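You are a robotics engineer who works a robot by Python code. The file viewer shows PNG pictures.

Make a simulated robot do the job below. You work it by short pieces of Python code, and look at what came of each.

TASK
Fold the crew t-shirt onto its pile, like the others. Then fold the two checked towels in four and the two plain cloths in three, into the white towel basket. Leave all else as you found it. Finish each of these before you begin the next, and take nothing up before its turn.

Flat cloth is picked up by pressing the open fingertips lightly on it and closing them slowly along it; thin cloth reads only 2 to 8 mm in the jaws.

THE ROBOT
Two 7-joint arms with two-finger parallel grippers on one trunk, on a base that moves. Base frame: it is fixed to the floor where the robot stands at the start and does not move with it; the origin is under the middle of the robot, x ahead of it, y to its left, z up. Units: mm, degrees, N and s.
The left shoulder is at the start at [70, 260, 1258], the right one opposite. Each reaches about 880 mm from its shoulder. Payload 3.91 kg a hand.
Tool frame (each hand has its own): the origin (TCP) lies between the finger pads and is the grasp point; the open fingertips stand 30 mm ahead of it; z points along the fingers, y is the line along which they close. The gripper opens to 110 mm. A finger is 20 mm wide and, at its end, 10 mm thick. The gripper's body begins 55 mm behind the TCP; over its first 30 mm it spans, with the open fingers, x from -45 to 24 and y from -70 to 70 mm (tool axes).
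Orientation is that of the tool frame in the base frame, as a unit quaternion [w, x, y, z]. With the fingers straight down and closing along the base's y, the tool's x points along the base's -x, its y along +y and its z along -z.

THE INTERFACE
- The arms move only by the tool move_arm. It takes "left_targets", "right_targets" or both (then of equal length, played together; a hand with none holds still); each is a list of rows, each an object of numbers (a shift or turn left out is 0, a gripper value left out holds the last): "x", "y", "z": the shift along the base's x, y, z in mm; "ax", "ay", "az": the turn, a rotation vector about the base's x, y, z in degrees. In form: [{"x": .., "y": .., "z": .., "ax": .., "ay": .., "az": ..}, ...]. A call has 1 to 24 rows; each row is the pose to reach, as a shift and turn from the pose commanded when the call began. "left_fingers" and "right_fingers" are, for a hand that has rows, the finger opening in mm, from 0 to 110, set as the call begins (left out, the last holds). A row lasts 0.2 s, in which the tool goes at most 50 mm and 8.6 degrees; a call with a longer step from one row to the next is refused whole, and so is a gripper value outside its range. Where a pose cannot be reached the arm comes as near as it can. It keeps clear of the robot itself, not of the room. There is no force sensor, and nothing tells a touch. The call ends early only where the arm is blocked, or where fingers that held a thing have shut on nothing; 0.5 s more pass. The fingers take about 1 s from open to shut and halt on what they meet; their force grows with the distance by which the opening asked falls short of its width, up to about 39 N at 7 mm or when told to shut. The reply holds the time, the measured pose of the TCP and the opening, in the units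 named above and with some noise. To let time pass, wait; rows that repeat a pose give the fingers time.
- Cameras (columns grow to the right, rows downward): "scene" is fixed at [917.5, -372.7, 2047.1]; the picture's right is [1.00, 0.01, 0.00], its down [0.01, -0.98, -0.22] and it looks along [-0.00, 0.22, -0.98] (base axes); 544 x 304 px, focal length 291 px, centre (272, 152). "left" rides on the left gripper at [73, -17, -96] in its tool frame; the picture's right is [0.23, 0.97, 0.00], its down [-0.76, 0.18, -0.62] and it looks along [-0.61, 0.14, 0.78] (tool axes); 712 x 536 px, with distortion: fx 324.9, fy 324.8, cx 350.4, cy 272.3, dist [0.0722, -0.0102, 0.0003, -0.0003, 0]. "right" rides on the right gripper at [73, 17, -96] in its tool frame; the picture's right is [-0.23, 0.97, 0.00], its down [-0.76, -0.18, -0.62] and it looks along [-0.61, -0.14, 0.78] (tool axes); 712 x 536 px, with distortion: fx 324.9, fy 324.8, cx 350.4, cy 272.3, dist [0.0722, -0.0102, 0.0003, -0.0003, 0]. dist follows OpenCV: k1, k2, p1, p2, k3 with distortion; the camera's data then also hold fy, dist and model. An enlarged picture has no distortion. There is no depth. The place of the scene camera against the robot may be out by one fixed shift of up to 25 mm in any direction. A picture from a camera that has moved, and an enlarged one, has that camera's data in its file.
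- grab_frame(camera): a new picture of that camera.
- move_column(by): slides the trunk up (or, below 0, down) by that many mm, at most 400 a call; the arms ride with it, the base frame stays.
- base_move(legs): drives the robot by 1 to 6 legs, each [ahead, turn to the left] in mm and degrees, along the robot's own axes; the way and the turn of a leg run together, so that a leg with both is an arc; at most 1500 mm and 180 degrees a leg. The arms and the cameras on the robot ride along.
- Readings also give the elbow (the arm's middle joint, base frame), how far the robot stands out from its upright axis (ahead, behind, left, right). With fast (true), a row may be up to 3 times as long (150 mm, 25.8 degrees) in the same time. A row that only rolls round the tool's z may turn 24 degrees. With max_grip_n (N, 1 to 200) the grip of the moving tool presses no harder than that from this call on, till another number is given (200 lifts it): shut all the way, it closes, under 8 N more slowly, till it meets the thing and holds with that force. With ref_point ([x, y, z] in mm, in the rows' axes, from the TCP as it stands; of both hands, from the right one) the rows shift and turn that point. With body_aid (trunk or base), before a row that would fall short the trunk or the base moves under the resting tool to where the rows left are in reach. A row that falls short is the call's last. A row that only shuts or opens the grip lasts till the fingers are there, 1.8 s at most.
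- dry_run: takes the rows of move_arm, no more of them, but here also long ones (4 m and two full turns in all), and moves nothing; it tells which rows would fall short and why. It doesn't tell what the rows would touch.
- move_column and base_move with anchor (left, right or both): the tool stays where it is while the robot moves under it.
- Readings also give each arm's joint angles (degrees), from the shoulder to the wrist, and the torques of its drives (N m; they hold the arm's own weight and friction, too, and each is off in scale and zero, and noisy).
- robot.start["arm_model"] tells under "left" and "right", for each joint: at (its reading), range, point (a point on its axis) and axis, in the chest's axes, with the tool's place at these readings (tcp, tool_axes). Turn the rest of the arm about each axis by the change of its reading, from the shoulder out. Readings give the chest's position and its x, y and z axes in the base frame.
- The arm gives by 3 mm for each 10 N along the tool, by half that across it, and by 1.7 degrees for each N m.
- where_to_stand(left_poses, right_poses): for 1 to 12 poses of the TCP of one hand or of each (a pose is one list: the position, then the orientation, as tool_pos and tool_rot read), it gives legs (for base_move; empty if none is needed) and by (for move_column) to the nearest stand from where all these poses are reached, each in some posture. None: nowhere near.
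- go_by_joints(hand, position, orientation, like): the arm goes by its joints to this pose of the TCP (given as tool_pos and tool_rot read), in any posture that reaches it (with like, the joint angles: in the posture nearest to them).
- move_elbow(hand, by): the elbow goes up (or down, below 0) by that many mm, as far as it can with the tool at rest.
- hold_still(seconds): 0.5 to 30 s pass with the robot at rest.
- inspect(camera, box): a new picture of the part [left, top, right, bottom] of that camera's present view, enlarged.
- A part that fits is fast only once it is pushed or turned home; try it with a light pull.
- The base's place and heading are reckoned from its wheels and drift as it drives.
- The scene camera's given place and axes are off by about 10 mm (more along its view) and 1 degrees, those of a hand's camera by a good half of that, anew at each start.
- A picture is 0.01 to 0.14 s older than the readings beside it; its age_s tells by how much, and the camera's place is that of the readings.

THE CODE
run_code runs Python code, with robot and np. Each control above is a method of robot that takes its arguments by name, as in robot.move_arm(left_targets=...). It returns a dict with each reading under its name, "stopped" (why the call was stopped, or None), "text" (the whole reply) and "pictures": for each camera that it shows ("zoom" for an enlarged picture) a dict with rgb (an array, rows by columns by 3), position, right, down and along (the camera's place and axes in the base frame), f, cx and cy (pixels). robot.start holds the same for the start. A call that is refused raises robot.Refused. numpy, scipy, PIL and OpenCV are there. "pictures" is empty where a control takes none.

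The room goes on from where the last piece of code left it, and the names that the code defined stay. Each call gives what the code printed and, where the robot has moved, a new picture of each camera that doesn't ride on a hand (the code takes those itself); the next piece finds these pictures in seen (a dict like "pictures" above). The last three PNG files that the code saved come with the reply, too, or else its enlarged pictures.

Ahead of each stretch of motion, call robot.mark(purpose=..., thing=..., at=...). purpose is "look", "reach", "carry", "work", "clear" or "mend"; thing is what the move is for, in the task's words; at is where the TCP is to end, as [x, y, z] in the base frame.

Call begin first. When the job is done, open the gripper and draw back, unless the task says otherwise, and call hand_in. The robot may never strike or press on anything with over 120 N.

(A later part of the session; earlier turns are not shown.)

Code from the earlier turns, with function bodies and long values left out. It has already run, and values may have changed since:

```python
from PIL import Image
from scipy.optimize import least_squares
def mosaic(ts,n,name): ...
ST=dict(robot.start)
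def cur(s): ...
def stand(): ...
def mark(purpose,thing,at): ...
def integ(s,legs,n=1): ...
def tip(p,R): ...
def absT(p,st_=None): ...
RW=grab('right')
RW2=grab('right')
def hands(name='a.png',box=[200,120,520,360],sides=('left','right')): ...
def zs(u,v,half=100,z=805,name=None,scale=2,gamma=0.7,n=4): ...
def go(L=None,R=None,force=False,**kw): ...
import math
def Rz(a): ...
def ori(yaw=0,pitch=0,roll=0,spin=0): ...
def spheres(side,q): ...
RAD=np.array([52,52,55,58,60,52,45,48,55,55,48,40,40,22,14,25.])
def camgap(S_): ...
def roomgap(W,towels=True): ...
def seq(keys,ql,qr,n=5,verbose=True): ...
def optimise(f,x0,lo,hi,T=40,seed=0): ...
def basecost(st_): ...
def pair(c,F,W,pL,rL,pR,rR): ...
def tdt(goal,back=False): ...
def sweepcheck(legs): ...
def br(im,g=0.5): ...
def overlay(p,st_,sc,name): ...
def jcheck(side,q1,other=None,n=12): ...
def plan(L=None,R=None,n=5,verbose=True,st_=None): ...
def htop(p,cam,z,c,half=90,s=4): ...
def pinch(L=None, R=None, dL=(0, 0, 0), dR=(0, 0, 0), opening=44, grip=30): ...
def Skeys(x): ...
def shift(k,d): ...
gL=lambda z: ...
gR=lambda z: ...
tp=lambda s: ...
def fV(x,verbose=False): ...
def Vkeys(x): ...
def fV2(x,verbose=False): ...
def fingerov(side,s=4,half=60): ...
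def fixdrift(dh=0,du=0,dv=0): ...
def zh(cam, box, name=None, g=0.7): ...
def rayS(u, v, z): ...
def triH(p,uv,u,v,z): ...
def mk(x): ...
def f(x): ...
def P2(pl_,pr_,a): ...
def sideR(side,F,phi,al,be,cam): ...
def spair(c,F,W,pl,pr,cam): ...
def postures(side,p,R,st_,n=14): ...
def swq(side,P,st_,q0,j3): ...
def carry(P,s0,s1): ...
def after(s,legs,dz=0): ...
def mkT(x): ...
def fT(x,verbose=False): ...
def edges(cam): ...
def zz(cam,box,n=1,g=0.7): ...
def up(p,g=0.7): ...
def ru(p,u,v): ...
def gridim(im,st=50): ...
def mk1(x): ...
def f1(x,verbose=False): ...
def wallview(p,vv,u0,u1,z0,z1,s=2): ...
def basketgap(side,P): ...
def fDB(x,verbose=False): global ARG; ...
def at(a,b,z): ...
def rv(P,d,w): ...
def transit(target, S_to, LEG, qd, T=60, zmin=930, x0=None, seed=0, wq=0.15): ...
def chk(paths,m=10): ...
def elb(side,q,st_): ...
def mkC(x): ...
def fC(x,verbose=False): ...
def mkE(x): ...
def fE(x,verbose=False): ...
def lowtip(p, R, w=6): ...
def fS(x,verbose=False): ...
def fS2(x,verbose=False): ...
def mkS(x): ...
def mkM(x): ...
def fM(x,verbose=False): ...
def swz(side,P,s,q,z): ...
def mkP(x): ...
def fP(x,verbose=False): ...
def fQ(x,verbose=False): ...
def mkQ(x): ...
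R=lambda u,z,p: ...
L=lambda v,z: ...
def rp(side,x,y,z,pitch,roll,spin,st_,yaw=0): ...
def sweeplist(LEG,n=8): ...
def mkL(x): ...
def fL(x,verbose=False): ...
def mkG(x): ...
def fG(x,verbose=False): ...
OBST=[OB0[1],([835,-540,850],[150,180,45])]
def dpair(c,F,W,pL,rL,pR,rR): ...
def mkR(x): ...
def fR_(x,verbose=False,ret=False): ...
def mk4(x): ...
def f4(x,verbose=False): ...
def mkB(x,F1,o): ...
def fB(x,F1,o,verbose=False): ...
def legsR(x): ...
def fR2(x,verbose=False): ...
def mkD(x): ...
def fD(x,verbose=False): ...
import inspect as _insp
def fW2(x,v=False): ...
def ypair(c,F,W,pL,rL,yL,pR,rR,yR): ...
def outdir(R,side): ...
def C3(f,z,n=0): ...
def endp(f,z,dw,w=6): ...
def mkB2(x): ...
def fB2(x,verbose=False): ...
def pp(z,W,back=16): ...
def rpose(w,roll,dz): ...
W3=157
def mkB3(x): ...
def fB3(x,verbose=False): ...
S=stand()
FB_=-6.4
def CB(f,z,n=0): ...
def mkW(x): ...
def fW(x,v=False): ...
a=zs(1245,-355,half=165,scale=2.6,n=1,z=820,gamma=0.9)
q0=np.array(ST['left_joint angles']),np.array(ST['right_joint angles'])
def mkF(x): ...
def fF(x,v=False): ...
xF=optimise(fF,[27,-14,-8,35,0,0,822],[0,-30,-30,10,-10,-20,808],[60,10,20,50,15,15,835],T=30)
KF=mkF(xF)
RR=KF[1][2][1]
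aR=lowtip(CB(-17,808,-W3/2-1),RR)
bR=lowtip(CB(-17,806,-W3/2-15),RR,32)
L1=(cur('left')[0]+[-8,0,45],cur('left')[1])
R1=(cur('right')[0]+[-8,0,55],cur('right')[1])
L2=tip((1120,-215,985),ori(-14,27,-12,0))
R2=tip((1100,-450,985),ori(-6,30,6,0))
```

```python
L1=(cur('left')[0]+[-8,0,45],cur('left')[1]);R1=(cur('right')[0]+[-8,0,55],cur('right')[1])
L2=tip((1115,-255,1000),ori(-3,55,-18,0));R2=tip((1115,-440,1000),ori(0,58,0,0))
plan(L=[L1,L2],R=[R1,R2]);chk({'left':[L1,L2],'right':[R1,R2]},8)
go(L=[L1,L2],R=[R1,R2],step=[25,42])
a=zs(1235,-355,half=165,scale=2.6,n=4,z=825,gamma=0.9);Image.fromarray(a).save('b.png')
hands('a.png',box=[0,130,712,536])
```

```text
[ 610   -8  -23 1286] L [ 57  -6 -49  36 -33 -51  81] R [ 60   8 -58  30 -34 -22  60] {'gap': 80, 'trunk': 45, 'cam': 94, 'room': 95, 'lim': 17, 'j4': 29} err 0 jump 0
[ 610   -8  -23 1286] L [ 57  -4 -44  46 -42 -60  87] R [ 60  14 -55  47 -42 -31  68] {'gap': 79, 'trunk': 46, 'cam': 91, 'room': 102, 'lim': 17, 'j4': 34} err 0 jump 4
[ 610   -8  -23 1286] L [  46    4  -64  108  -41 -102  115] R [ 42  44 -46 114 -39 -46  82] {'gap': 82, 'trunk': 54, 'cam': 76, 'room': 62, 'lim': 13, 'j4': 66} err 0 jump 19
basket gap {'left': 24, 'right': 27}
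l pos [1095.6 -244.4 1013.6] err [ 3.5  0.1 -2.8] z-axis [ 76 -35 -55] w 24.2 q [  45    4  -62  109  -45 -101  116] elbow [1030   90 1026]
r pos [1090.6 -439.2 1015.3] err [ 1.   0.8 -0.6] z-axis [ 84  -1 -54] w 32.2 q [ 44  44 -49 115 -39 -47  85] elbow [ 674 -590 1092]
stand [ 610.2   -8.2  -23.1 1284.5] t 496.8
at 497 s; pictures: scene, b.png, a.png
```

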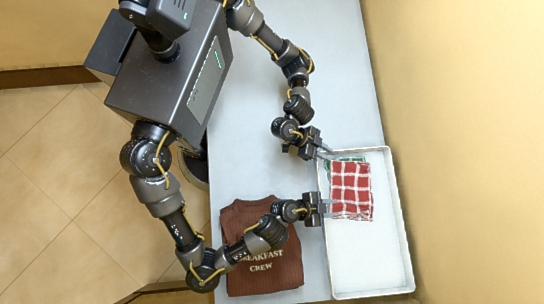

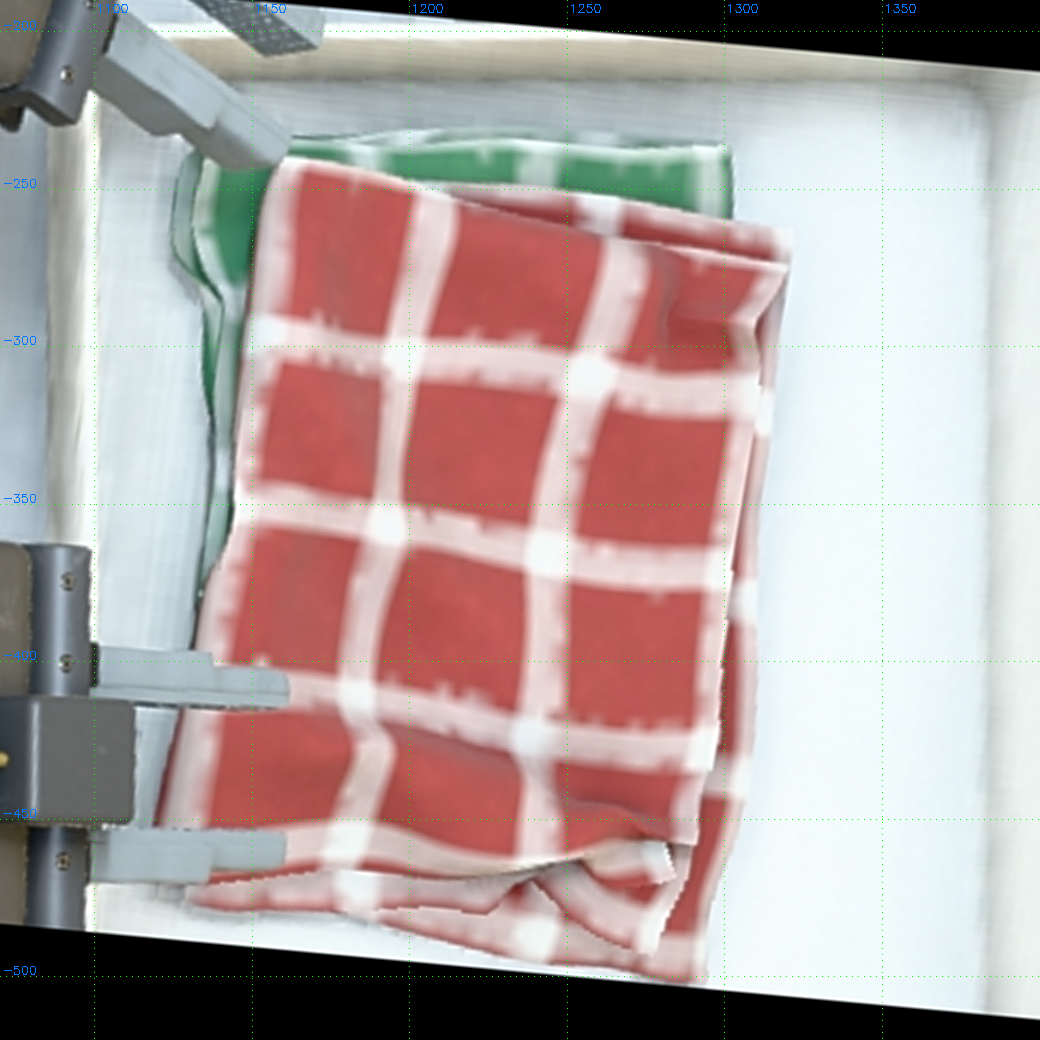

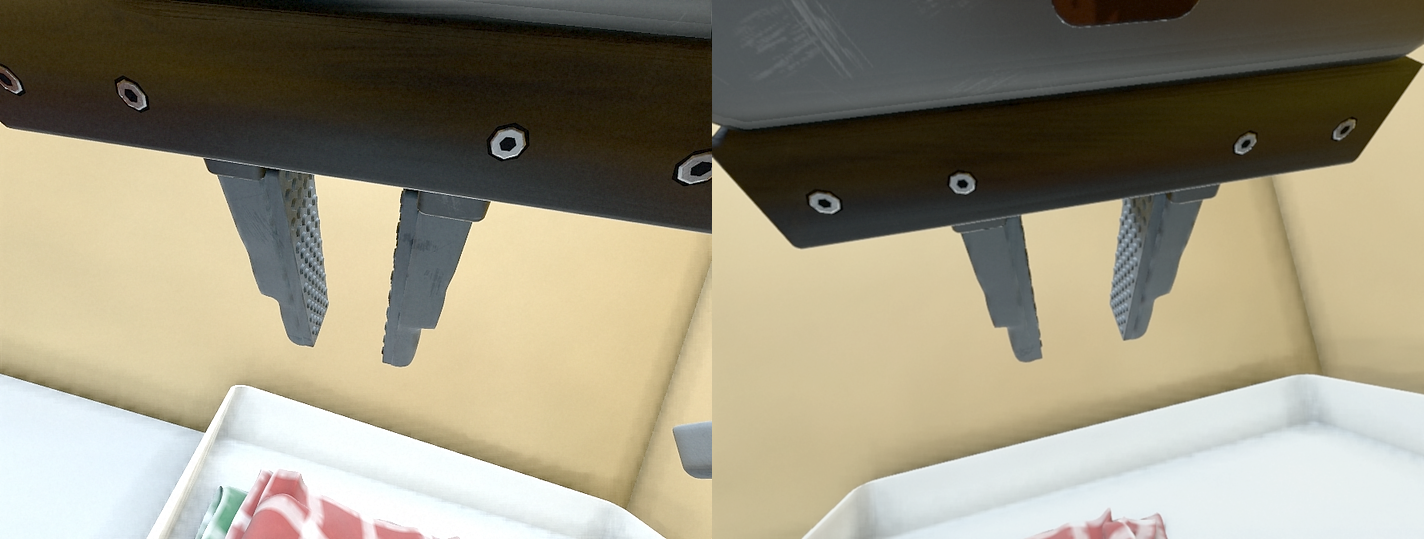

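```python
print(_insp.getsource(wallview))
found=[]
def scan(name,obj,depth=0):
    if isinstance(obj,dict):
        if 'rgb' in obj and 'position' in obj: found.append((name,obj));return
        if depth<3:
            for k,v in obj.items(): scan(f'{name}[{k!r}]',v,depth+1)
    elif isinstance(obj,(list,tuple)) and depth<2 and len(obj)<30:
        for i,v in enumerate(obj): scan(f'{name}[{i}]',v,depth+1)
for k,v in list(globals().items()):
    if k not in('found','__builtins__'): scan(k,v)
for n,p in found: print(n,np.shape(p['rgb']),np.round(p['position']),np.round(np.array(p['along'])*100))
z=robot.inspect(camera='scene',box=[130,255,330,304])['pictures']['zoom'];Image.fromarray(z['rgb']).resize((1200,int(1200*z['rgb'].shape[0]/z['rgb'].shape[1]))).save('a.png')
```

```text
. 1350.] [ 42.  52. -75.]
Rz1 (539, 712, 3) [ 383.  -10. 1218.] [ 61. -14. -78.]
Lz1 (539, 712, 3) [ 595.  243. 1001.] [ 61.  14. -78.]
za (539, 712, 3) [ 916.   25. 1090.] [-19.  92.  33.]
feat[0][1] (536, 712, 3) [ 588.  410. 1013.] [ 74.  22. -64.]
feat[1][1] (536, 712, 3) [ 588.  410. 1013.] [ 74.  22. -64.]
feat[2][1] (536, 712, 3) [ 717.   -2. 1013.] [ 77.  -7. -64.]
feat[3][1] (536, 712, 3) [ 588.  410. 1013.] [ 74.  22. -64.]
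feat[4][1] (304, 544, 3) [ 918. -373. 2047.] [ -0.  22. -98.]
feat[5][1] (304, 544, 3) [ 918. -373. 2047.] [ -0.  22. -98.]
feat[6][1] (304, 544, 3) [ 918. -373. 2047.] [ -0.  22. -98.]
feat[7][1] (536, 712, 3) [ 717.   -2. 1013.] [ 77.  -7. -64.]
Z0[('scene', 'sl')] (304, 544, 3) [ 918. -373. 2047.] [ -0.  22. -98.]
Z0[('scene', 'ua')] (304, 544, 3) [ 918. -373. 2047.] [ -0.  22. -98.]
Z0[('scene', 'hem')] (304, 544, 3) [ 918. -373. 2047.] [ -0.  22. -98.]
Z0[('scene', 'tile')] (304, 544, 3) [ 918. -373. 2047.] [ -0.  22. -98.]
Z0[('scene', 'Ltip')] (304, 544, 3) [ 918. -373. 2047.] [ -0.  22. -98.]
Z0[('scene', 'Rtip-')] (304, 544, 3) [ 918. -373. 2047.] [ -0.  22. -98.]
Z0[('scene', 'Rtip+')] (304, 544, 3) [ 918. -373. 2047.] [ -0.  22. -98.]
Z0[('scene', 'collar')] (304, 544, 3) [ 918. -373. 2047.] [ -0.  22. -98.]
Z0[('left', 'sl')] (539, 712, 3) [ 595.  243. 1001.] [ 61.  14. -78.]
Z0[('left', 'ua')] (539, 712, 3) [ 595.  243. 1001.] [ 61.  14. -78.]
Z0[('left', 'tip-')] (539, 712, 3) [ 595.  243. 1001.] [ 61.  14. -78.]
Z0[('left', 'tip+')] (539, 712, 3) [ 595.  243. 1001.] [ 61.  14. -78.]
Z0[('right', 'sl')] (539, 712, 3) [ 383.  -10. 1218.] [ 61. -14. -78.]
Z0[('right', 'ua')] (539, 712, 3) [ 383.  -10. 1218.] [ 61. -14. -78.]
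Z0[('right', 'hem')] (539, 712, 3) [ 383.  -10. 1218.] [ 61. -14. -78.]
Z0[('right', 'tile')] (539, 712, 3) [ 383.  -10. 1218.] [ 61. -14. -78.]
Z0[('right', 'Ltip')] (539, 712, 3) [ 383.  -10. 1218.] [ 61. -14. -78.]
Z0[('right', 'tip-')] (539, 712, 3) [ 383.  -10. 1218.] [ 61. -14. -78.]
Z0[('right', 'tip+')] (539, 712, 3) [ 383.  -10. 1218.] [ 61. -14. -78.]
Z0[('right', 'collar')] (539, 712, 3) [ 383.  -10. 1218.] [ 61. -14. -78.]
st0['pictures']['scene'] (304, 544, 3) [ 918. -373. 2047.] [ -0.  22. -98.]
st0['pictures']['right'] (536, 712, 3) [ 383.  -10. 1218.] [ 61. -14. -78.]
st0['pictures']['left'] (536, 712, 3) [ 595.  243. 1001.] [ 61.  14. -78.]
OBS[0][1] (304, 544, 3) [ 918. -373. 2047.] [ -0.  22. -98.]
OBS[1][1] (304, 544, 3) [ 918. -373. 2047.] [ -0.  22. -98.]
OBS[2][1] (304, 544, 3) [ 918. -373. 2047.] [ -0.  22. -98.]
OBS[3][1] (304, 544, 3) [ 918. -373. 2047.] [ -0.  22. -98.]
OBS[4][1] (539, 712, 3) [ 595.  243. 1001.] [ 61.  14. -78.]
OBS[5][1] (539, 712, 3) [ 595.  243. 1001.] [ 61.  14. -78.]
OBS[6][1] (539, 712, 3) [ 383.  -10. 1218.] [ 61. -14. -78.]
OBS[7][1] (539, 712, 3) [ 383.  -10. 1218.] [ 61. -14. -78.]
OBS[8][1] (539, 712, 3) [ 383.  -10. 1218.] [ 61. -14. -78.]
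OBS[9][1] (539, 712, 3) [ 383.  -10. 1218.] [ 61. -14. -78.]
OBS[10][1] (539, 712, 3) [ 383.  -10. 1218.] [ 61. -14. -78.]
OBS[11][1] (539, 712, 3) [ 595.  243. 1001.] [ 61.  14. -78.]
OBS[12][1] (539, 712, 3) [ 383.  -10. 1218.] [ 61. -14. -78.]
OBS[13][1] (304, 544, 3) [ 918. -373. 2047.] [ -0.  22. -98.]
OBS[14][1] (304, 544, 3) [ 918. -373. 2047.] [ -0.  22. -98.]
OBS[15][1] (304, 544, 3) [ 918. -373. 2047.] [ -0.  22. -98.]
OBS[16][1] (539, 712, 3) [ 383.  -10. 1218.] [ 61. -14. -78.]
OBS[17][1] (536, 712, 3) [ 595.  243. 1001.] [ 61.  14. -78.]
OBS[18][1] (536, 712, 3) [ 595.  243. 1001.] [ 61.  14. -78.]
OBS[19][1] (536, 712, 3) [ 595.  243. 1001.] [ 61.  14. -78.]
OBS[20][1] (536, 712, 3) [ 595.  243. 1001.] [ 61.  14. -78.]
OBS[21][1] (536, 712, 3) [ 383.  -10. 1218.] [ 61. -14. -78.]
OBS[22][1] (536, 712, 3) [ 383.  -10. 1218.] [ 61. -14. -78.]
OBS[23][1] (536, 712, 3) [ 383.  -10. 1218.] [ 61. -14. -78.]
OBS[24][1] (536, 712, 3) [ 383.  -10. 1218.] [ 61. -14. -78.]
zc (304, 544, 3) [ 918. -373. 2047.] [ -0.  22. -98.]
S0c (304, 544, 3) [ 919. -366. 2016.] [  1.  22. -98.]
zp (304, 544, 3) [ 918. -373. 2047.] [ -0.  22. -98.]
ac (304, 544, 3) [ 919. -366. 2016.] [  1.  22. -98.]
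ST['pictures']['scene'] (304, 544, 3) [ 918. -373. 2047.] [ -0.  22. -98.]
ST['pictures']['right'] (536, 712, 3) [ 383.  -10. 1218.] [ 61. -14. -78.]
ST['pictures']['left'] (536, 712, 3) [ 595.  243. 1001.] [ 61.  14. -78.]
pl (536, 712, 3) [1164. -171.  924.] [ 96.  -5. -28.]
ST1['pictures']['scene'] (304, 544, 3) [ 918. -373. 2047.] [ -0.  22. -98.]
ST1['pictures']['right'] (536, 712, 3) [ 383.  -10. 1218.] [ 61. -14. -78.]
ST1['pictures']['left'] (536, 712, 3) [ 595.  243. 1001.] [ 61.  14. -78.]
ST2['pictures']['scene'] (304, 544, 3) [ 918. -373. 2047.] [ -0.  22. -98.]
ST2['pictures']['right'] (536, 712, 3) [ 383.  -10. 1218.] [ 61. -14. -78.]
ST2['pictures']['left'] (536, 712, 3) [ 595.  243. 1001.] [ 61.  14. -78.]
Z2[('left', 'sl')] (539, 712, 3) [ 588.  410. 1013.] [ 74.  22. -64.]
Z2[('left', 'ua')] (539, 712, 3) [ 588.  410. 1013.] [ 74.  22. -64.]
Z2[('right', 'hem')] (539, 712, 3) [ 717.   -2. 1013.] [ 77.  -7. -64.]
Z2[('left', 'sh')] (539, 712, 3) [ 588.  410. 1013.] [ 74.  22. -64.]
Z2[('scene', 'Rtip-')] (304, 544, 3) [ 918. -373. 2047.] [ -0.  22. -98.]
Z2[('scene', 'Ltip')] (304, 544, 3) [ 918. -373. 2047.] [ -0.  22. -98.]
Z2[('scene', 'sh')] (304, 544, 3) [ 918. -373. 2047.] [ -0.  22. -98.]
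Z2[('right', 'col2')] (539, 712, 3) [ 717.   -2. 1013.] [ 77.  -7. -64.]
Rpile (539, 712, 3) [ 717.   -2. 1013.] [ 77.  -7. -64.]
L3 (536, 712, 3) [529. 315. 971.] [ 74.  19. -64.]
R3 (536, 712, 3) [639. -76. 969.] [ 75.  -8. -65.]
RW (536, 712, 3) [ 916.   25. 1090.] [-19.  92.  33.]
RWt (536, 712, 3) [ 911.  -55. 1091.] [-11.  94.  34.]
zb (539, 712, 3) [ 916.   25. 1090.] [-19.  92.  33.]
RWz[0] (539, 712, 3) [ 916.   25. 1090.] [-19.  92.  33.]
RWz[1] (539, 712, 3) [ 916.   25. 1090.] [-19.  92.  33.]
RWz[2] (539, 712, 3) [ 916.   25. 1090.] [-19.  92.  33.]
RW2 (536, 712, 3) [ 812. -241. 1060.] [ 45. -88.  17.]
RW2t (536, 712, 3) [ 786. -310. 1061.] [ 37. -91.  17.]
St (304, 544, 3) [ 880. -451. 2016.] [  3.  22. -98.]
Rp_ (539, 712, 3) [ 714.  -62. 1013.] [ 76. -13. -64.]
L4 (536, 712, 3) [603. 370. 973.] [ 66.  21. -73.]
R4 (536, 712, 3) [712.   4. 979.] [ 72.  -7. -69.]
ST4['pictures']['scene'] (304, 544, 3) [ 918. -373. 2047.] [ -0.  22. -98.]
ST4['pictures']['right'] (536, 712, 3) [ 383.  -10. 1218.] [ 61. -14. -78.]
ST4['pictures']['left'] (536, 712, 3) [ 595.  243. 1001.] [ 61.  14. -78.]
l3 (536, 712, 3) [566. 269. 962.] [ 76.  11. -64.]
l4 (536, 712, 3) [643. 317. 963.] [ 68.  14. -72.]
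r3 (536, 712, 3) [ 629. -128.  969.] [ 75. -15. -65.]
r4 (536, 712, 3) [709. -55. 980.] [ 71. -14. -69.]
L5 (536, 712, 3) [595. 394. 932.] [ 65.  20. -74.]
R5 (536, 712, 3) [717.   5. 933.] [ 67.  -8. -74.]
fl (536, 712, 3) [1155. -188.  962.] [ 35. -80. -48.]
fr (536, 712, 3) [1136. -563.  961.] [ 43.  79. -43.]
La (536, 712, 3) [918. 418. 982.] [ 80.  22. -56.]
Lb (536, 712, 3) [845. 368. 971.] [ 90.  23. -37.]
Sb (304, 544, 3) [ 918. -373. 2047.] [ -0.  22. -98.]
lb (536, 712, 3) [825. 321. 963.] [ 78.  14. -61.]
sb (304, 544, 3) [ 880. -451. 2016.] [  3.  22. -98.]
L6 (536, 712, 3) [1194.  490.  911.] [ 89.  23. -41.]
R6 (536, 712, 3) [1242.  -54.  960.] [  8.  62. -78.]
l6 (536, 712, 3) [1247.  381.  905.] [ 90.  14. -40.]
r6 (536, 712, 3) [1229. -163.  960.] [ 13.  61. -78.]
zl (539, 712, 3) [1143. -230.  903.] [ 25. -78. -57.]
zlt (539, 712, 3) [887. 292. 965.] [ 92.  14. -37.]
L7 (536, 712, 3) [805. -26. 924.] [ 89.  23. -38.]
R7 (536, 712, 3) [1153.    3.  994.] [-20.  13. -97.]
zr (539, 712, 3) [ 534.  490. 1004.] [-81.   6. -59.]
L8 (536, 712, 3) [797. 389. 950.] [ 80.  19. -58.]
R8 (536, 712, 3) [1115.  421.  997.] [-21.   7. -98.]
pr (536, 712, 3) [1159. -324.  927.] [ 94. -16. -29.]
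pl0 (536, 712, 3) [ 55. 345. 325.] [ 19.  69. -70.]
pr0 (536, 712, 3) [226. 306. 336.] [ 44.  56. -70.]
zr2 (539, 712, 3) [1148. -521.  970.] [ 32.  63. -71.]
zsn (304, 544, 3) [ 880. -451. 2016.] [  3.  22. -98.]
at 497 s; pictures: a.png
```

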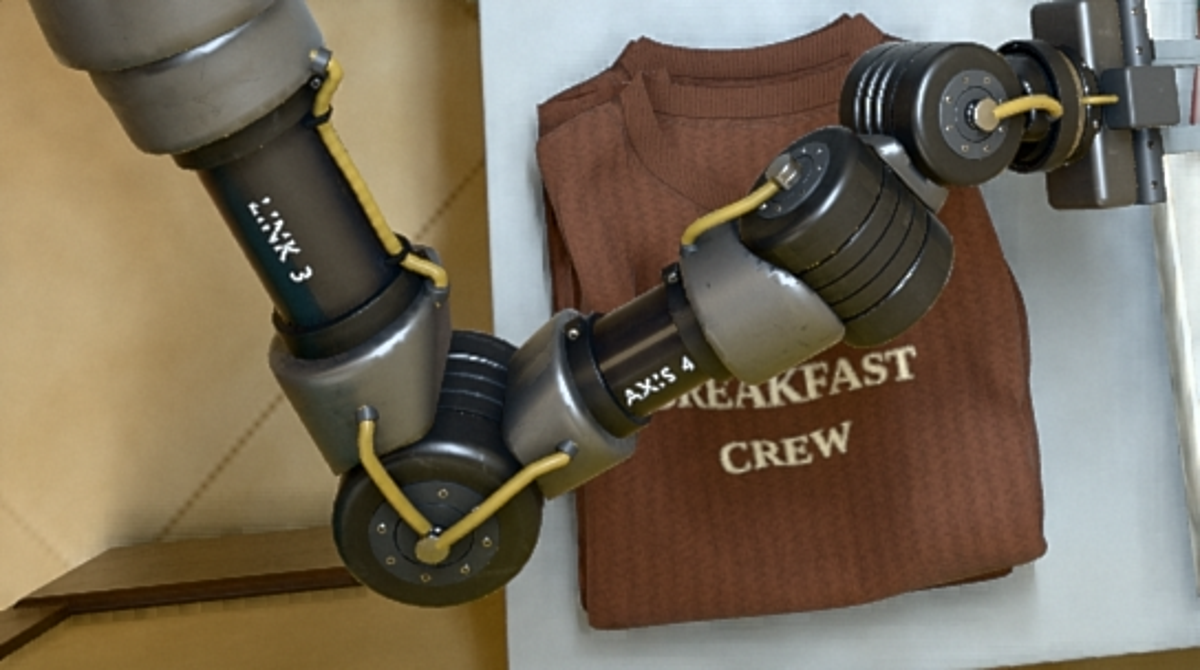

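```python
print([ (n,np.round(p['position']).tolist()) for n,p in found if p['along'][1]<-0.5])
mosaic([np.ascontiguousarray(np.asarray(RW2['rgb'])),np.ascontiguousarray(np.asarray(RW['rgb']))],2,'a.png')
```

```text
[('RW2', [812.0, -241.0, 1060.0]), ('RW2t', [786.0, -310.0, 1061.0]), ('fl', [1155.0, -188.0, 962.0]), ('zl', [1143.0, -230.0, 903.0])]
at 497 s; pictures: a.png
```

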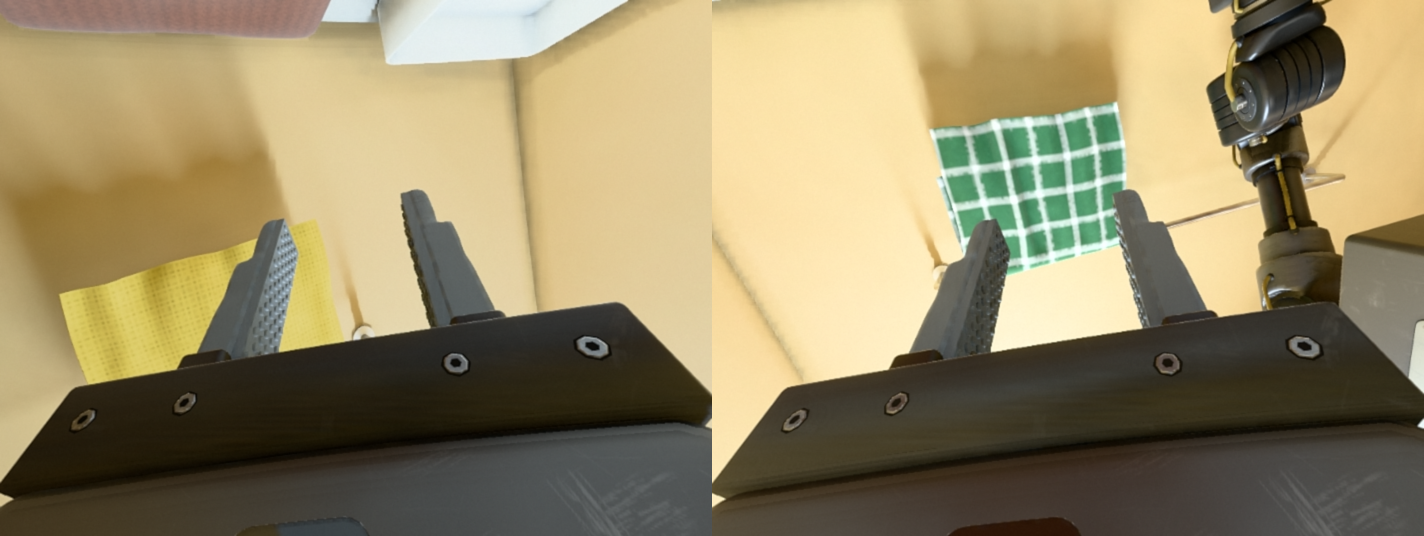

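```python
import os;print(os.cpu_count())
OBY=[([560,-755,1165],[370,50,110]),([835,-540,850],[150,180,45])];OB2=[([370,-755,1165],[250,50,110]),([835,-540,850],[150,180,45])]
def epair(c,F,W,a,sp=(-90,-90),low=False):
    n=Rz(F)@[0,1,0];c=np.array(c,float);t=lowtip if low else tip
    return t(c+n*W/2,ori(F+a[2],a[0],a[1],sp[0])),t(c-n*W/2,ori(F+a[5],a[3],a[4],sp[1]))
WY=190
def mkZ(x,uh=1320,vb=-612,zf=806):
    s=np.array(x[:4]);X=np.array(x[6:30]).reshape(4,6)
    P=[(uh+15,zf+385),(uh-150,zf+235),(uh-10,zf+108),(uh-112,zf+4)]
    return [(s,*epair((u,vb,z),0,WY,a,low=(i==3))) for i,((u,z),a) in enumerate(zip(P,X))]
def fZ(x,v=False,**kw):
    K=mkZ(x,**kw);X=np.array(x[6:30]).reshape(4,6)
    q=swq('left',K[0][1],K[0][0],[70,10,-60,80,-15,-70,0],x[4]),swq('right',K[0][2],K[0][0],[60,0,-50,70,-20,-50,0],x[5])
    c,out=seq(K,*q,n=3,verbose=v)
    g=[min(basketgap('left',k[1]),basketgap('right',k[2])) for k in K[2:]];c+=3*sum(max(0,13-a) for a in g)
    if v: print('basket',np.round(g),[np.round(elb('right',a[1],K[0][0])).tolist() for a in out]);fZ.out=out
    c+=basecost(x[:4])+sum(3*max(0,-6-q[1]) for a in out for q in a)
    return c+0.06*np.abs(X[:3,[0,3]]-10).sum()+0.1*np.abs(X[3,[0,3]]-35).sum()+0.15*np.abs(X[:,[1,2,4,5]]).sum()
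OBST[:]=OB2
loZ=[500,-380,-45,1100,-135,-135]+[0,-35,-35]*8;hiZ=[665,-100,15,1425,30,30]+[80,35,35]*8
resZ=[]
for sd,(h,j) in enumerate(((-22,-30),(-8,-70))):
    x0=[625,-250,h,1260,-50,j]+[55,-10,0,55,0,0, 35,-10,0,35,0,0, 40,-10,0,40,0,0, 30,-10,0,30,0,0]
    x=optimise(fZ,x0,loZ,hiZ,T=110,seed=sd);print(np.round(x).astype(int).tolist());fZ(x,True);resZ.append(x)
```

```text
2
evals 8952 cost 30.1
[620, -288, -15, 1324, -46, -76, 61, -7, -2, 61, -5, -4, 55, -9, -5, 31, -11, -6, 37, -17, 0, 37, -2, -2, 29, -14, 0, 28, 0, 0]
[ 620 -288  -15 1324] L [ 68  -4 -55  76 -23 -86  -6] R [ 48  -6   2  88   2 -75  79] {'gap': 51, 'trunk': 49, 'cam': 19, 'room': 52, 'lim': 17, 'j4': 76} err 0 jump 0
[ 620 -288  -15 1324] L [ 53  -1 -72  97 -20 -98   8] R [  33    9  -15  106    9 -106   89] {'gap': 50, 'trunk': 51, 'cam': 8, 'room': 35, 'lim': 8, 'j4': 85} err 0 jump 12
[ 620 -288  -15 1324] L [ 52  -4 -55  57 -23 -58  -2] R [ 40  -6   9  62  -1 -66  71] {'gap': 60, 'trunk': 47, 'cam': 23, 'room': 52, 'lim': 17, 'j4': 56} err 0 jump 18
[ 620 -288  -15 1324] L [ 42  -5 -59  59 -21 -63   2] R [ 27  -5  13  71  -5 -72  68] {'gap': 78, 'trunk': 39, 'cam': 50, 'room': 43, 'lim': 17, 'j4': 58} err 0 jump 4
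basket [47. 13.] [[918.0, -600.0, 1095.0], [826.0, -666.0, 1025.0], [885.0, -595.0, 1057.0], [820.0, -583.0, 1003.0]]
evals 8088 cost 36.3
[578, -318, -12, 1299, -117, -76, 59, 0, -10, 50, -13, 11, 43, -27, 7, 36, -7, -16, 48, -14, -1, 41, -1, 0, 29, -17, -1, 28, 0, 0]
[ 578 -318  -12 1299] L [ 75  -6 -50  64 -39 -78  -1] R [ 59  -5   4  76   2 -83  70] {'gap': 56, 'trunk': 50, 'cam': 31, 'room': 36, 'lim': 17, 'j4': 63} err 0 jump 0
[ 578 -318  -12 1299] L [ 42  -6 -38  97 -47 -87   9] R [  38   13  -24  104   17 -106  100] {'gap': 58, 'trunk': 40, 'cam': 20, 'room': 35, 'lim': 9, 'j4': 77} err 0 jump 13
[ 578 -318  -12 1299] L [ 60  -2 -74  53 -19 -52   8] R [ 43  -6  10  60  -1 -63  72] {'gap': 72, 'trunk': 49, 'cam': 39, 'room': 47, 'lim': 17, 'j4': 53} err 0 jump 18
[ 578 -318  -12 1299] L [ 50  -2 -63  57 -34 -52  12] R [ 31  -5   9  69  -1 -73  71] {'gap': 80, 'trunk': 47, 'cam': 63, 'room': 36, 'lim': 17, 'j4': 55} err 0 jump 5
basket [46. 13.] [[929.0, -627.0, 1133.0], [822.0, -709.0, 1025.0], [870.0, -613.0, 1044.0], [811.0, -608.0, 991.0]]
at 497 s; pictures: none, as the robot has not moved
```

```python
OB2=[([370,-755,1120],[250,50,155]),([835,-540,850],[150,180,45])];OBST[:]=OB2
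xZ=resZ[0].copy();fZ(xZ,True);qZ=fZ.out[0];KZ=mkZ(xZ)
S_now=stand()
def arcmis(a,b):
    d=b[:2]-a[:2];m=math.radians((a[2]+b[2])/2);return abs(-d[0]*math.sin(m)+d[1]*math.cos(m))
def mkY(x,uc=785,vc=-715,zc=1086,s4=None):
    s=np.array(x[:4]);X=np.array(x[6:30]).reshape(4,6);s4=np.r_[KZ[0][0][:3],s[3]] if s4 is None else s4
    G0=epair((uc,vc+95,zc-32),-90,WY,X[0]);G1=epair((uc,vc,zc),-90,WY,X[0]);P1=epair((uc+x[30]*0.2,vc+140,zc+70),-90+x[33]*0.25,WY,X[1])
    P2=epair((uc+x[30],x[31],x[32]),-90+x[33],WY,X[2])
    K0=epair((1335,-612,1290),0,WY,X[3])
    return [(s,*G0),(s,*G1),(s,*P1),(s,*P2),(s4,*(carry(P,s,s4) for P in P2)),(s4,*K0)]
def fY(x,v=False,**kw):
    K=mkY(x,**kw);X=np.array(x[6:30]).reshape(4,6)
    q=swq('left',K[0][1],K[0][0],[40,10,-40,90,-15,-20,0],x[4]),swq('right',K[0][2],K[0][0],[30,10,-20,90,-20,0,40],x[5])
    c,out=seq(K[:4],*q,n=3,verbose=v)
    ql,qr=out[-1];a,b=spheres('left',ql),spheres('right',qr);s,s4=K[3][0],K[4][0]
    g=min(min(roomgap(absT(a,t)),roomgap(absT(b,t))) for t in (s+(s4-s)*k for k in (0.33,0.66)));c+=max(0,45-g)
    c2,o2=seq(K[4:],ql,qr,n=4,verbose=v);out+=o2
    tp2=(K[3][1][0]+30*K[3][1][1][:,2]+K[3][2][0]+30*K[3][2][1][:,2])/2;off=math.hypot(tp2[1]+715,tp2[2]-1266)
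    if v: print('sweep',round(g),'off rail',round(off),'arc misfit',round(arcmis(S_now,s)),round(arcmis(s,s4)),[np.round(elb('right',a[1],k[0])).tolist() for a,k in zip(out,K)]);fY.out=out
    c+=c2+basecost(x[:4])+sum(3*max(0,-6-q[1]) for a in out for q in a)+0.3*max(0,350-off)+0.04*(arcmis(S_now,s)+arcmis(s,s4))+0.05*abs(x[30])+0.1*abs(x[33])
    c+=0.1*(np.abs(o2[-1][0]-qZ[0])[[2,6]].sum()+np.abs(o2[-1][1]-qZ[1])[[2,6]].sum())+0.03*abs(x[3]-1324)
    return c+1.0*np.abs(X[0,[0,3]]-114).sum()+0.35*np.abs(X[0,[1,2,4,5]]).sum()+0.08*np.abs(X[1:,[1,2,4,5]]).sum()+0.04*np.abs(X[2:,[0,3]]-30).sum()+0.03*np.abs(X[1,[0,3]]-100).sum()
loY=[300,-250,-100,1100,-135,-135]+[104,-20,-25]*2+[40,-35,-35]*6+[-100,-470,1275,-10];hiY=[600,200,-30,1425,60,60]+[125,20,25]*2+[115,35,35]*6+[200,-300,1450,60]
resY=[]
for sd,(s,j) in enumerate((((470,0,-65,1324),(-40,-20)),((480,-90,-50,1324),(-60,0)))):
    x0=[*s,*j]+[111,0,0]*2+[95,0,0]*2+[70,0,0]*2+[65,-7,0,65,-5,0]+[50,-385,1340,25]
    x=optimise(fY,x0,loY,hiY,T=130,seed=sd);print(np.round(x).astype(int).tolist());fY(x,True);resY.append(x)
```

```text
[ 620 -288  -15 1324] L [ 68  -4 -55  76 -23 -86  -6] R [ 48  -6   2  88   2 -75  79] {'gap': 51, 'trunk': 49, 'cam': 19, 'room': 52, 'lim': 17, 'j4': 76} err 0 jump 0
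[ 620 -288  -15 1324] L [ 53  -1 -72  97 -20 -98   8] R [  33    9  -15  106    9 -106   89] {'gap': 50, 'trunk': 51, 'cam': 8, 'room': 35, 'lim': 8, 'j4': 85} err 0 jump 12
[ 620 -288  -15 1324] L [ 52  -4 -55  57 -23 -58  -2] R [ 40  -6   9  62  -1 -66  71] {'gap': 60, 'trunk': 47, 'cam': 23, 'room': 52, 'lim': 17, 'j4': 56} err 0 jump 18
[ 620 -288  -15 1324] L [ 42  -5 -59  59 -21 -63   2] R [ 27  -5  13  71  -5 -72  68] {'gap': 78, 'trunk': 39, 'cam': 50, 'room': 43, 'lim': 17, 'j4': 58} err 0 jump 4
basket [47. 13.] [[918.0, -600.0, 1095.0], [826.0, -666.0, 1025.0], [885.0, -595.0, 1057.0], [820.0, -583.0, 1003.0]]
evals 5882 cost 78.0
[546, -3, -59, 1318, -37, -61, 105, 0, 0, 114, 13, 7, 79, -13, -31, 89, 26, 10, 73, -20, -35, 110, 1, 35, 77, -33, -25, 94, -26, 3, 147, -407, 1430, 30]
[ 546   -3  -59 1318] L [ 33   7 -55  75  23   5 -61] R [  1  -6 -16  99  22  16  74] {'gap': 93, 'trunk': 31, 'cam': 106, 'room': 35, 'lim': 17, 'j4': 74} err 0 jump 0
[ 546   -3  -59 1318] L [ 45  -5 -52  50  20  12 -57] R [ 13  -2 -11  91  19  11  80] {'gap': 93, 'trunk': 36, 'cam': 106, 'room': 41, 'lim': 17, 'j4': 49} err 0 jump 10
[ 546   -3  -59 1318] L [ 60  31 -55  89 -34   7 -26] R [  9   2 -16 131   6 -50  91] {'gap': 144, 'trunk': 51, 'cam': 98, 'room': 71, 'lim': 13, 'j4': 73} err 0 jump 24
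[ 546   -3  -59 1318] L [ 88  59 -38 114 -61  14  20] R [ 44  -6 -30 131  -5 -61 113] {'gap': 171, 'trunk': 43, 'cam': 97, 'room': 155, 'lim': 9, 'j4': 105} err 0 jump 17
[ 620 -288  -15 1318] L [ 88  59 -38 114 -61  14  20] R [ 44  -6 -30 131  -5 -61 113] {'gap': 175, 'trunk': 43, 'cam': 103, 'room': 94, 'lim': 13, 'j4': 113} err 0 jump 0
[ 620 -288  -15 1318] L [ 75  18 -56  86 -33 -26  -6] R [ 45  -3 -15  92  29 -43  79] {'gap': 78, 'trunk': 43, 'cam': 88, 'room': 55, 'lim': 17, 'j4': 85} err 0 jump 14
sweep 114 off rail 349 arc misfit 38 183 [[416.0, -201.0, 943.0], [434.0, -283.0, 956.0], [399.0, -276.0, 949.0], [549.0, -410.0, 1069.0], [904.0, -580.0, 1069.0], [906.0, -606.0, 1075.0]]
evals 3916 cost 324.0
[419, 25, -59, 1160, -45, 27, 105, -1, -9, 104, 11, -17, 83, -1, -30, 115, 15, 10, 82, -33, -29, 115, 10, 14, 87, -21, -35, 96, -17, -4, -6, -376, 1368, 35]
[ 419   25  -59 1160] L [ 53  20 -49  74   0   5 -40] R [ 41 -23 -40  69  81  -1  65] {'gap': 59, 'trunk': 3, 'cam': 107, 'room': 35, 'lim': 0, 'j4': 69} err 0 jump 0
[ 419   25  -59 1160] L [ 67   5 -51  42  -2  18 -41] R [ 52 -20 -31  56  72  -4  73] {'gap': 59, 'trunk': 7, 'cam': 106, 'room': 38, 'lim': 1, 'j4': 42} err 0 jump 13
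[ 419   25  -59 1160] L [ 73  33 -49  85 -38   0 -16] R [ 37   3 -45 111  47 -28  73] {'gap': 94, 'trunk': 28, 'cam': 101, 'room': 57, 'lim': 11, 'j4': 64} err 0 jump 25
[ 419   25  -59 1160] L [ 93  54 -33 112 -60  12  25] R [ 62  -5 -41 129  34 -69  84] {'gap': 167, 'trunk': 48, 'cam': 84, 'room': 166, 'lim': 14, 'j4': 99} err 0 jump 14
[ 620 -288  -15 1160] L [ 93  54 -33 112 -60  12  25] R [ 62  -5 -41 129  34 -69  84] {'gap': 174, 'trunk': 49, 'cam': 84, 'room': 47, 'lim': 14, 'j4': 112} err 0 jump 0
[ 620 -288  -15 1160] L [ 88  16 -53  83 -35 -27  -5] R [ 65   7 -27  90  27 -60  95] {'gap': 82, 'trunk': 62, 'cam': 87, 'room': 41, 'lim': 20, 'j4': 82} err 0 jump 14
sweep 48 off rail 354 arc misfit 100 129 [[499.0, -288.0, 917.0], [507.0, -343.0, 964.0], [362.0, -379.0, 872.0], [456.0, -432.0, 1003.0], [962.0, -595.0, 1003.0], [952.0, -683.0, 1028.0]]
at 497 s; pictures: none, as the robot has not moved
```

```python
print(RAD)
OB2=[([370,-755,1120],[250,50,155]),([835,-540,835],[150,180,45])];OBST[:]=OB2
def mkG1(x,uc=785,vc=-715,zc=1086):
    s=np.array(x[:4]);a=x[6:12]
    return [(s,*epair((uc,vc+95,zc-14),-90,WY,a)),(s,*epair((uc,vc,zc-8),-90,WY,a)),(s,*epair((uc,vc+15,zc),-90,WY,a))]
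def fG1(x,v=False,**kw):
    K=mkG1(x,**kw);a=np.array(x[6:12]);s=K[0][0]
    q=swq('left',K[0][1],s,[40,10,-50,80,15,0,-50],x[4]),swq('right',K[0][2],s,[10,0,-20,90,20,10,70],x[5])
    c,out=seq(K,*q,n=2,verbose=v)
    if v: print('arc misfit',round(arcmis(S_now,s)),round(arcmis(s,KZ[0][0])),[np.round(elb('right',q_[1],s)).tolist() for q_ in out]);fG1.out=out
    return c+basecost(x[:4])+sum(3*max(0,-6-q[1]) for a_ in out for q in a_)+0.02*(arcmis(S_now,s)+arcmis(s,KZ[0][0]))+0.02*abs(x[3]-1300)+1.0*np.abs(a[[0,3]]-118).sum()+0.35*np.abs(a[[1,2,4,5]]).sum()
loG=[300,-250,-100,1100,-135,-135]+[104,-20,-25]*2;hiG=[600,200,-30,1425,60,60]+[125,20,25]*2
resG=[]
for sd,(s,j) in enumerate((((540,0,-60,1318),(-55,-20)),((480,-20,-70,1284),(-70,-50)))):
    x=optimise(fG1,[*s,*j]+[110,0,0]*2,loG,hiG,T=40,seed=sd);print(np.round(x).astype(int).tolist());fG1(x,True);resG.append(x)
```

```text
[52. 52. 55. 58. 60. 52. 45. 48. 55. 55. 48. 40. 40. 22. 14. 25.]
evals 6641 cost 10.9
[518, -44, -62, 1318, 19, -94, 115, 0, 0, 118, 9, 0]
[ 518  -44  -62 1318] L [ 18   2 -22  82  -3  18 -80] R [ 12  -5 -47  87  63  19  80] {'gap': 68, 'trunk': 25, 'cam': 104, 'room': 35, 'lim': 18, 'j4': 82} err 0 jump 0
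[ 518  -44  -62 1318] L [ 33  -5 -23  57  -2  26 -81] R [ 21  -3 -39  75  57  16  88] {'gap': 68, 'trunk': 29, 'cam': 103, 'room': 34, 'lim': 17, 'j4': 57} err 0 jump 14
[ 518  -44  -62 1318] L [ 30  -4 -23  64  -3  23 -81] R [ 20  -3 -41  79  58  15  86] {'gap': 68, 'trunk': 36, 'cam': 104, 'room': 38, 'lim': 18, 'j4': 60} err 0 jump 3
arc misfit 89 127 [[414.0, -291.0, 955.0], [431.0, -350.0, 975.0], [426.0, -343.0, 972.0]]
evals 7378 cost 10.9
[544, -67, -59, 1318, -8, -71, 114, 0, 0, 118, 7, 0]
[ 544  -67  -59 1318] L [ 19   5 -37  85   9  15 -75] R [  3  -6 -38  96  56  24  73] {'gap': 63, 'trunk': 25, 'cam': 104, 'room': 35, 'lim': 17, 'j4': 85} err 0 jump 0
[ 544  -67  -59 1318] L [ 32  -5 -36  62   9  22 -74] R [ 13  -3 -30  87  52  19  81] {'gap': 63, 'trunk': 30, 'cam': 104, 'room': 35, 'lim': 18, 'j4': 61} err 0 jump 13
[ 544  -67  -59 1318] L [ 30  -3 -36  68   9  19 -74] R [ 11  -3 -32  90  53  18  78] {'gap': 63, 'trunk': 34, 'cam': 104, 'room': 38, 'lim': 19, 'j4': 64} err 0 jump 3
arc misfit 88 131 [[428.0, -270.0, 945.0], [445.0, -336.0, 956.0], [441.0, -328.0, 953.0]]
at 497 s; pictures: none, as the robot has not moved
```

```python
S4=KZ[0][0].copy()
def back(s4,d,th): t=integ(s4[:3],[(-d,-th)],4)[-1];return np.r_[t,s4[3]]
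def mkY(x,uc=785,vc=-715,zc=1086):
    s4=np.r_[x[32:35],x[2]];s=back(s4,x[0],x[1]);X=np.array(x[6:30]).reshape(4,6)
    G0=epair((uc,vc+95,zc-14),-90,WY,X[0]);G1=epair((uc,vc,zc-4),-90,WY,X[0]);P1=epair((uc,vc+105,1290),-90,WY,X[1])
    P2=epair((uc+x[30],x[31],1560),-90+x[3],WY,X[2])
    K0=epair((1335,-612,1280),0,WY,X[3])
    return [(s,*G0),(s,*G1),(s,*P1),(s,*P2),(s4,*(carry(P,s,s4) for P in P2)),(s4,*K0)]
def fY(x,v=False,**kw):
    K=mkY(x,**kw);X=np.array(x[6:30]).reshape(4,6);s,s4=K[3][0],K[4][0]
    q=swq('left',K[0][1],s,[20,10,-30,90,0,10,-70],x[4]),swq('right',K[0][2],s,[20,0,-40,80,40,20,70],x[5])
    c,out=seq(K[:4],*q,n=3,verbose=v)
    ql,qr=out[-1];a,b=spheres('left',ql),spheres('right',qr)
    tr=[np.r_[t,s[3]] for t in integ(s[:3],[(x[0],x[1])],3)]
    g=min(min(roomgap(absT(a,t)),roomgap(absT(b,t))) for t in tr[:2]);c+=max(0,45-g)+sum(basecost(t) for t in [s]+tr)
    c2,o2=seq(K[4:],ql,qr,n=4,verbose=v);out+=o2
    if v: print('sweep',round(g),[np.round(elb('right',a[1],k[0])).tolist() for a,k in zip(out,K)]);fY.out=out
    c+=c2+sum(3*max(0,-6-q[1]) for a in out for q in a)+0.03*abs(x[30])+0.1*abs(x[3])+0.1*np.abs(x[32:34]-S4[:2]).sum()+0.6*abs(x[34]-S4[2])
    c+=0.1*(np.abs(o2[-1][0]-qZ[0])[[2,6]].sum()+np.abs(o2[-1][1]-qZ[1])[[2,6]].sum())+0.03*abs(x[2]-1324)
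    return c+1.0*np.abs(X[0,[0,3]]-116).sum()+0.35*np.abs(X[0,[1,2,4,5]]).sum()+0.06*np.abs(X[1:,[1,2,4,5]]).sum()+0.03*np.abs(X[3,[0,3]]-40).sum()+0.02*np.abs(X[1:3,[0,3]]-100).sum()
loY=[120,35,1150,-10,-135,-135]+[104,-20,-25]*2+[40,-35,-35]*6+[-60,-630,590,-330,-28];hiY=[380,85,1425,45,60,60]+[125,20,25]*2+[135,35,35]*6+[150,-520,650,-220,-5]
resY=[]
for sd,x0 in enumerate(([215,68,1320,10,-30,-50],[250,55,1320,10,-20,-40])):
    x0=x0+[114,0,0]*2+[105,0,0]*2+[110,0,0]*2+[65,-7,0,65,-5,0]+[20,-610,*S4[:3]]
    x=optimise(fY,x0,loY,hiY,T=140,seed=sd);print(np.round(x).astype(int).tolist());fY(x,True);resY.append(x)
```

```text
evals 7660 cost 39.0
[271, 38, 1243, 7, -22, -99, 115, -1, -6, 116, 1, 21, 99, -29, 0, 121, 10, 32, 99, -7, 0, 123, 27, 9, 75, -3, -25, 74, 14, -30, 45, -625, 602, -238, -15]
[ 383  -88  -54 1243] L [ 32  13 -25  79 -13  19 -61] R [ 23  -5 -57  92  70   4  77] {'gap': 112, 'trunk': 25, 'cam': 107, 'room': 35, 'lim': 13, 'j4': 78} err 0 jump 0
[ 383  -88  -54 1243] L [ 46   4 -29  53 -12  28 -64] R [ 30   0 -50  84  63  -1  87] {'gap': 112, 'trunk': 36, 'cam': 107, 'room': 39, 'lim': 16, 'j4': 53} err 0 jump 10
[ 383  -88  -54 1243] L [ 65  25 -27  80 -47  12 -34] R [ 41   4 -54 121  55 -29  67] {'gap': 147, 'trunk': 57, 'cam': 99, 'room': 59, 'lim': 22, 'j4': 70} err 0 jump 17
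[ 383  -88  -54 1243] L [ 96  20 -28  73 -49 -24 -16] R [ 78  -5 -36 101  36 -58  72] {'gap': 152, 'trunk': 55, 'cam': 85, 'room': 76, 'lim': 18, 'j4': 73} err 0 jump 13
[ 602 -238  -15 1243] L [ 96  20 -28  73 -49 -24 -16] R [ 78  -5 -36 101  36 -58  72] {'gap': 152, 'trunk': 55, 'cam': 85, 'room': 47, 'lim': 18, 'j4': 73} err 0 jump 0
[ 602 -238  -15 1243] L [ 84  -3 -53  71 -34 -66  -6] R [ 63  -4   3  83  12 -71  79] {'gap': 71, 'trunk': 58, 'cam': 45, 'room': 51, 'lim': 18, 'j4': 71} err 0 jump 13
sweep 45 [[359.0, -393.0, 904.0], [358.0, -449.0, 925.0], [369.0, -509.0, 967.0], [476.0, -568.0, 1186.0], [973.0, -558.0, 1186.0], [947.0, -575.0, 1101.0]]
evals 8049 cost 36.8
[274, 43, 1241, 28, -16, -113, 111, 0, 1, 116, 17, 0, 103, 19, -20, 126, 11, 15, 106, -10, -1, 124, -3, 12, 75, -20, 0, 70, -17, 0, 1, -609, 620, -234, -16]
[ 408  -72  -59 1241] L [ 25  12 -20  91  -8   4 -66] R [ 28  -6 -64  88  75  -1  73] {'gap': 84, 'trunk': 28, 'cam': 107, 'room': 35, 'lim': 8, 'j4': 88} err 0 jump 0
[ 408  -72  -59 1241] L [ 38   5 -23  69  -7  11 -70] R [ 35  -2 -57  79  67  -5  84] {'gap': 84, 'trunk': 36, 'cam': 107, 'room': 39, 'lim': 11, 'j4': 68} err 0 jump 8
[ 408  -72  -59 1241] L [ 48  18 -15 108 -32 -33 -34] R [ 44  -2 -61 110  67 -17  59] {'gap': 92, 'trunk': 46, 'cam': 83, 'room': 60, 'lim': 16, 'j4': 87} err 0 jump 18
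[ 408  -72  -59 1241] L [ 87  13 -16 103 -54 -67 -17] R [ 77  -6 -39  99  44 -50  82] {'gap': 92, 'trunk': 46, 'cam': 44, 'room': 92, 'lim': 17, 'j4': 99} err 0 jump 14
[ 620 -234  -16 1241] L [ 87  13 -16 103 -54 -67 -17] R [ 77  -6 -39  99  44 -50  82] {'gap': 92, 'trunk': 52, 'cam': 44, 'room': 108, 'lim': 17, 'j4': 99} err 0 jump 0
[ 620 -234  -16 1241] L [ 83  -6 -56  73 -25 -76  -5] R [ 64   1  -3  85   8 -79  80] {'gap': 56, 'trunk': 52, 'cam': 29, 'room': 68, 'lim': 17, 'j4': 72} err 0 jump 14
sweep 51 [[371.0, -391.0, 916.0], [370.0, -443.0, 940.0], [398.0, -479.0, 982.0], [461.0, -552.0, 1178.0], [990.0, -546.0, 1178.0], [958.0, -600.0, 1103.0]]
at 497 s; pictures: none, as the robot has not moved
```

```python
lo_y=np.array(loY,float);hi_y=np.array(hiY,float);lo_y[2]=hi_y[2]=1284.5
x0=resY[1].copy();x0[2]=1284.5
xY=optimise(fY,x0,lo_y,hi_y,T=130,seed=3);print(np.round(xY).astype(int).tolist());fY(xY,True);KY=mkY(xY);qY=fY.out
SG=KY[0][0]
def findlegs(a,b,n=3,seeds=30):
    best=None;rng=np.random.default_rng(0)
    for k in range(seeds):
        def r(x):
            L=x.reshape(-1,2);tr=integ(a[:3],L,5);e=tr[-1]-b[:3]
            return np.r_[e[0],e[1],5*e[2],[0.5*basecost(t) for t in tr],0.08*np.sqrt(np.abs(L[:,0])+4*np.abs(L[:,1])+1)*10]
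        s=least_squares(r,rng.normal(size=2*n)*np.tile([150,30],n));L=s.x.reshape(-1,2);tr=integ(a[:3],L,5)
        c=np.hypot(L[:,0],5*L[:,1]).sum()+20*np.abs((tr[-1]-b[:3])*[1,1,5]).sum()+20*max(basecost(t) for t in tr)
        if best is None or c<best[0]: best=(c,L)
    print(np.round(best[1]).tolist(),integ(a[:3],np.round(best[1]),1));return [tuple(l) for l in np.round(best[1]).tolist()]
L2_=findlegs(stand(),SG,2);L3_=findlegs(stand(),SG,3)
```

```text
evals 7795 cost 34.8
[277, 46, 1284, 25, -20, -114, 114, 0, 0, 116, 17, 2, 105, 10, -32, 134, 14, 1, 106, -22, -4, 127, -1, 11, 74, -18, -6, 64, -16, -1, 0, -617, 627, -241, -16]
[ 416  -74  -61 1284] L [ 22  14 -21  86  -4  15 -68] R [ 25  -5 -65  82  73   3  81] {'gap': 91, 'trunk': 25, 'cam': 106, 'room': 35, 'lim': 11, 'j4': 82} err 0 jump 0
[ 416  -74  -61 1284] L [ 36   6 -23  64  -4  21 -70] R [ 32  -2 -59  73  65   0  91] {'gap': 91, 'trunk': 33, 'cam': 106, 'room': 38, 'lim': 13, 'j4': 63} err 0 jump 8
[ 416  -74  -61 1284] L [ 46  28 -16  99 -36  -1 -30] R [ 42  -5 -66  97  73  -1  59] {'gap': 106, 'trunk': 38, 'cam': 106, 'room': 60, 'lim': 11, 'j4': 81} err 0 jump 17
[ 416  -74  -61 1284] L [ 83  27 -21 104 -52 -37 -10] R [ 71  -5 -45 101  50 -41  80] {'gap': 119, 'trunk': 42, 'cam': 78, 'room': 95, 'lim': 16, 'j4': 101} err 0 jump 14
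[ 627 -241  -16 1284] L [ 83  27 -21 104 -52 -37 -10] R [ 71  -5 -45 101  50 -41  80] {'gap': 122, 'trunk': 52, 'cam': 78, 'room': 94, 'lim': 17, 'j4': 101} err 0 jump 0
[ 627 -241  -16 1284] L [ 78  -1 -57  80 -25 -73  -6] R [ 61   1  -6  86  13 -83  77] {'gap': 64, 'trunk': 60, 'cam': 36, 'room': 61, 'lim': 21, 'j4': 79} err 0 jump 15
sweep 46 [[358.0, -378.0, 951.0], [362.0, -428.0, 975.0], [400.0, -456.0, 1013.0], [446.0, -550.0, 1184.0], [988.0, -553.0, 1184.0], [957.0, -608.0, 1129.0]]
[[-545.0, -0.0], [422.0, -38.0]] [[108.9 205.6 -23.1]
 [416.3 -72.1 -61.1]]
[[-271.0, 14.0], [-22.0, -52.0], [173.0, 0.0]] [[350.5  66.8  -9.1]
 [333.1  79.  -61.1]
 [416.7 -72.5 -61.1]]
at 497 s; pictures: none, as the robot has not moved
```

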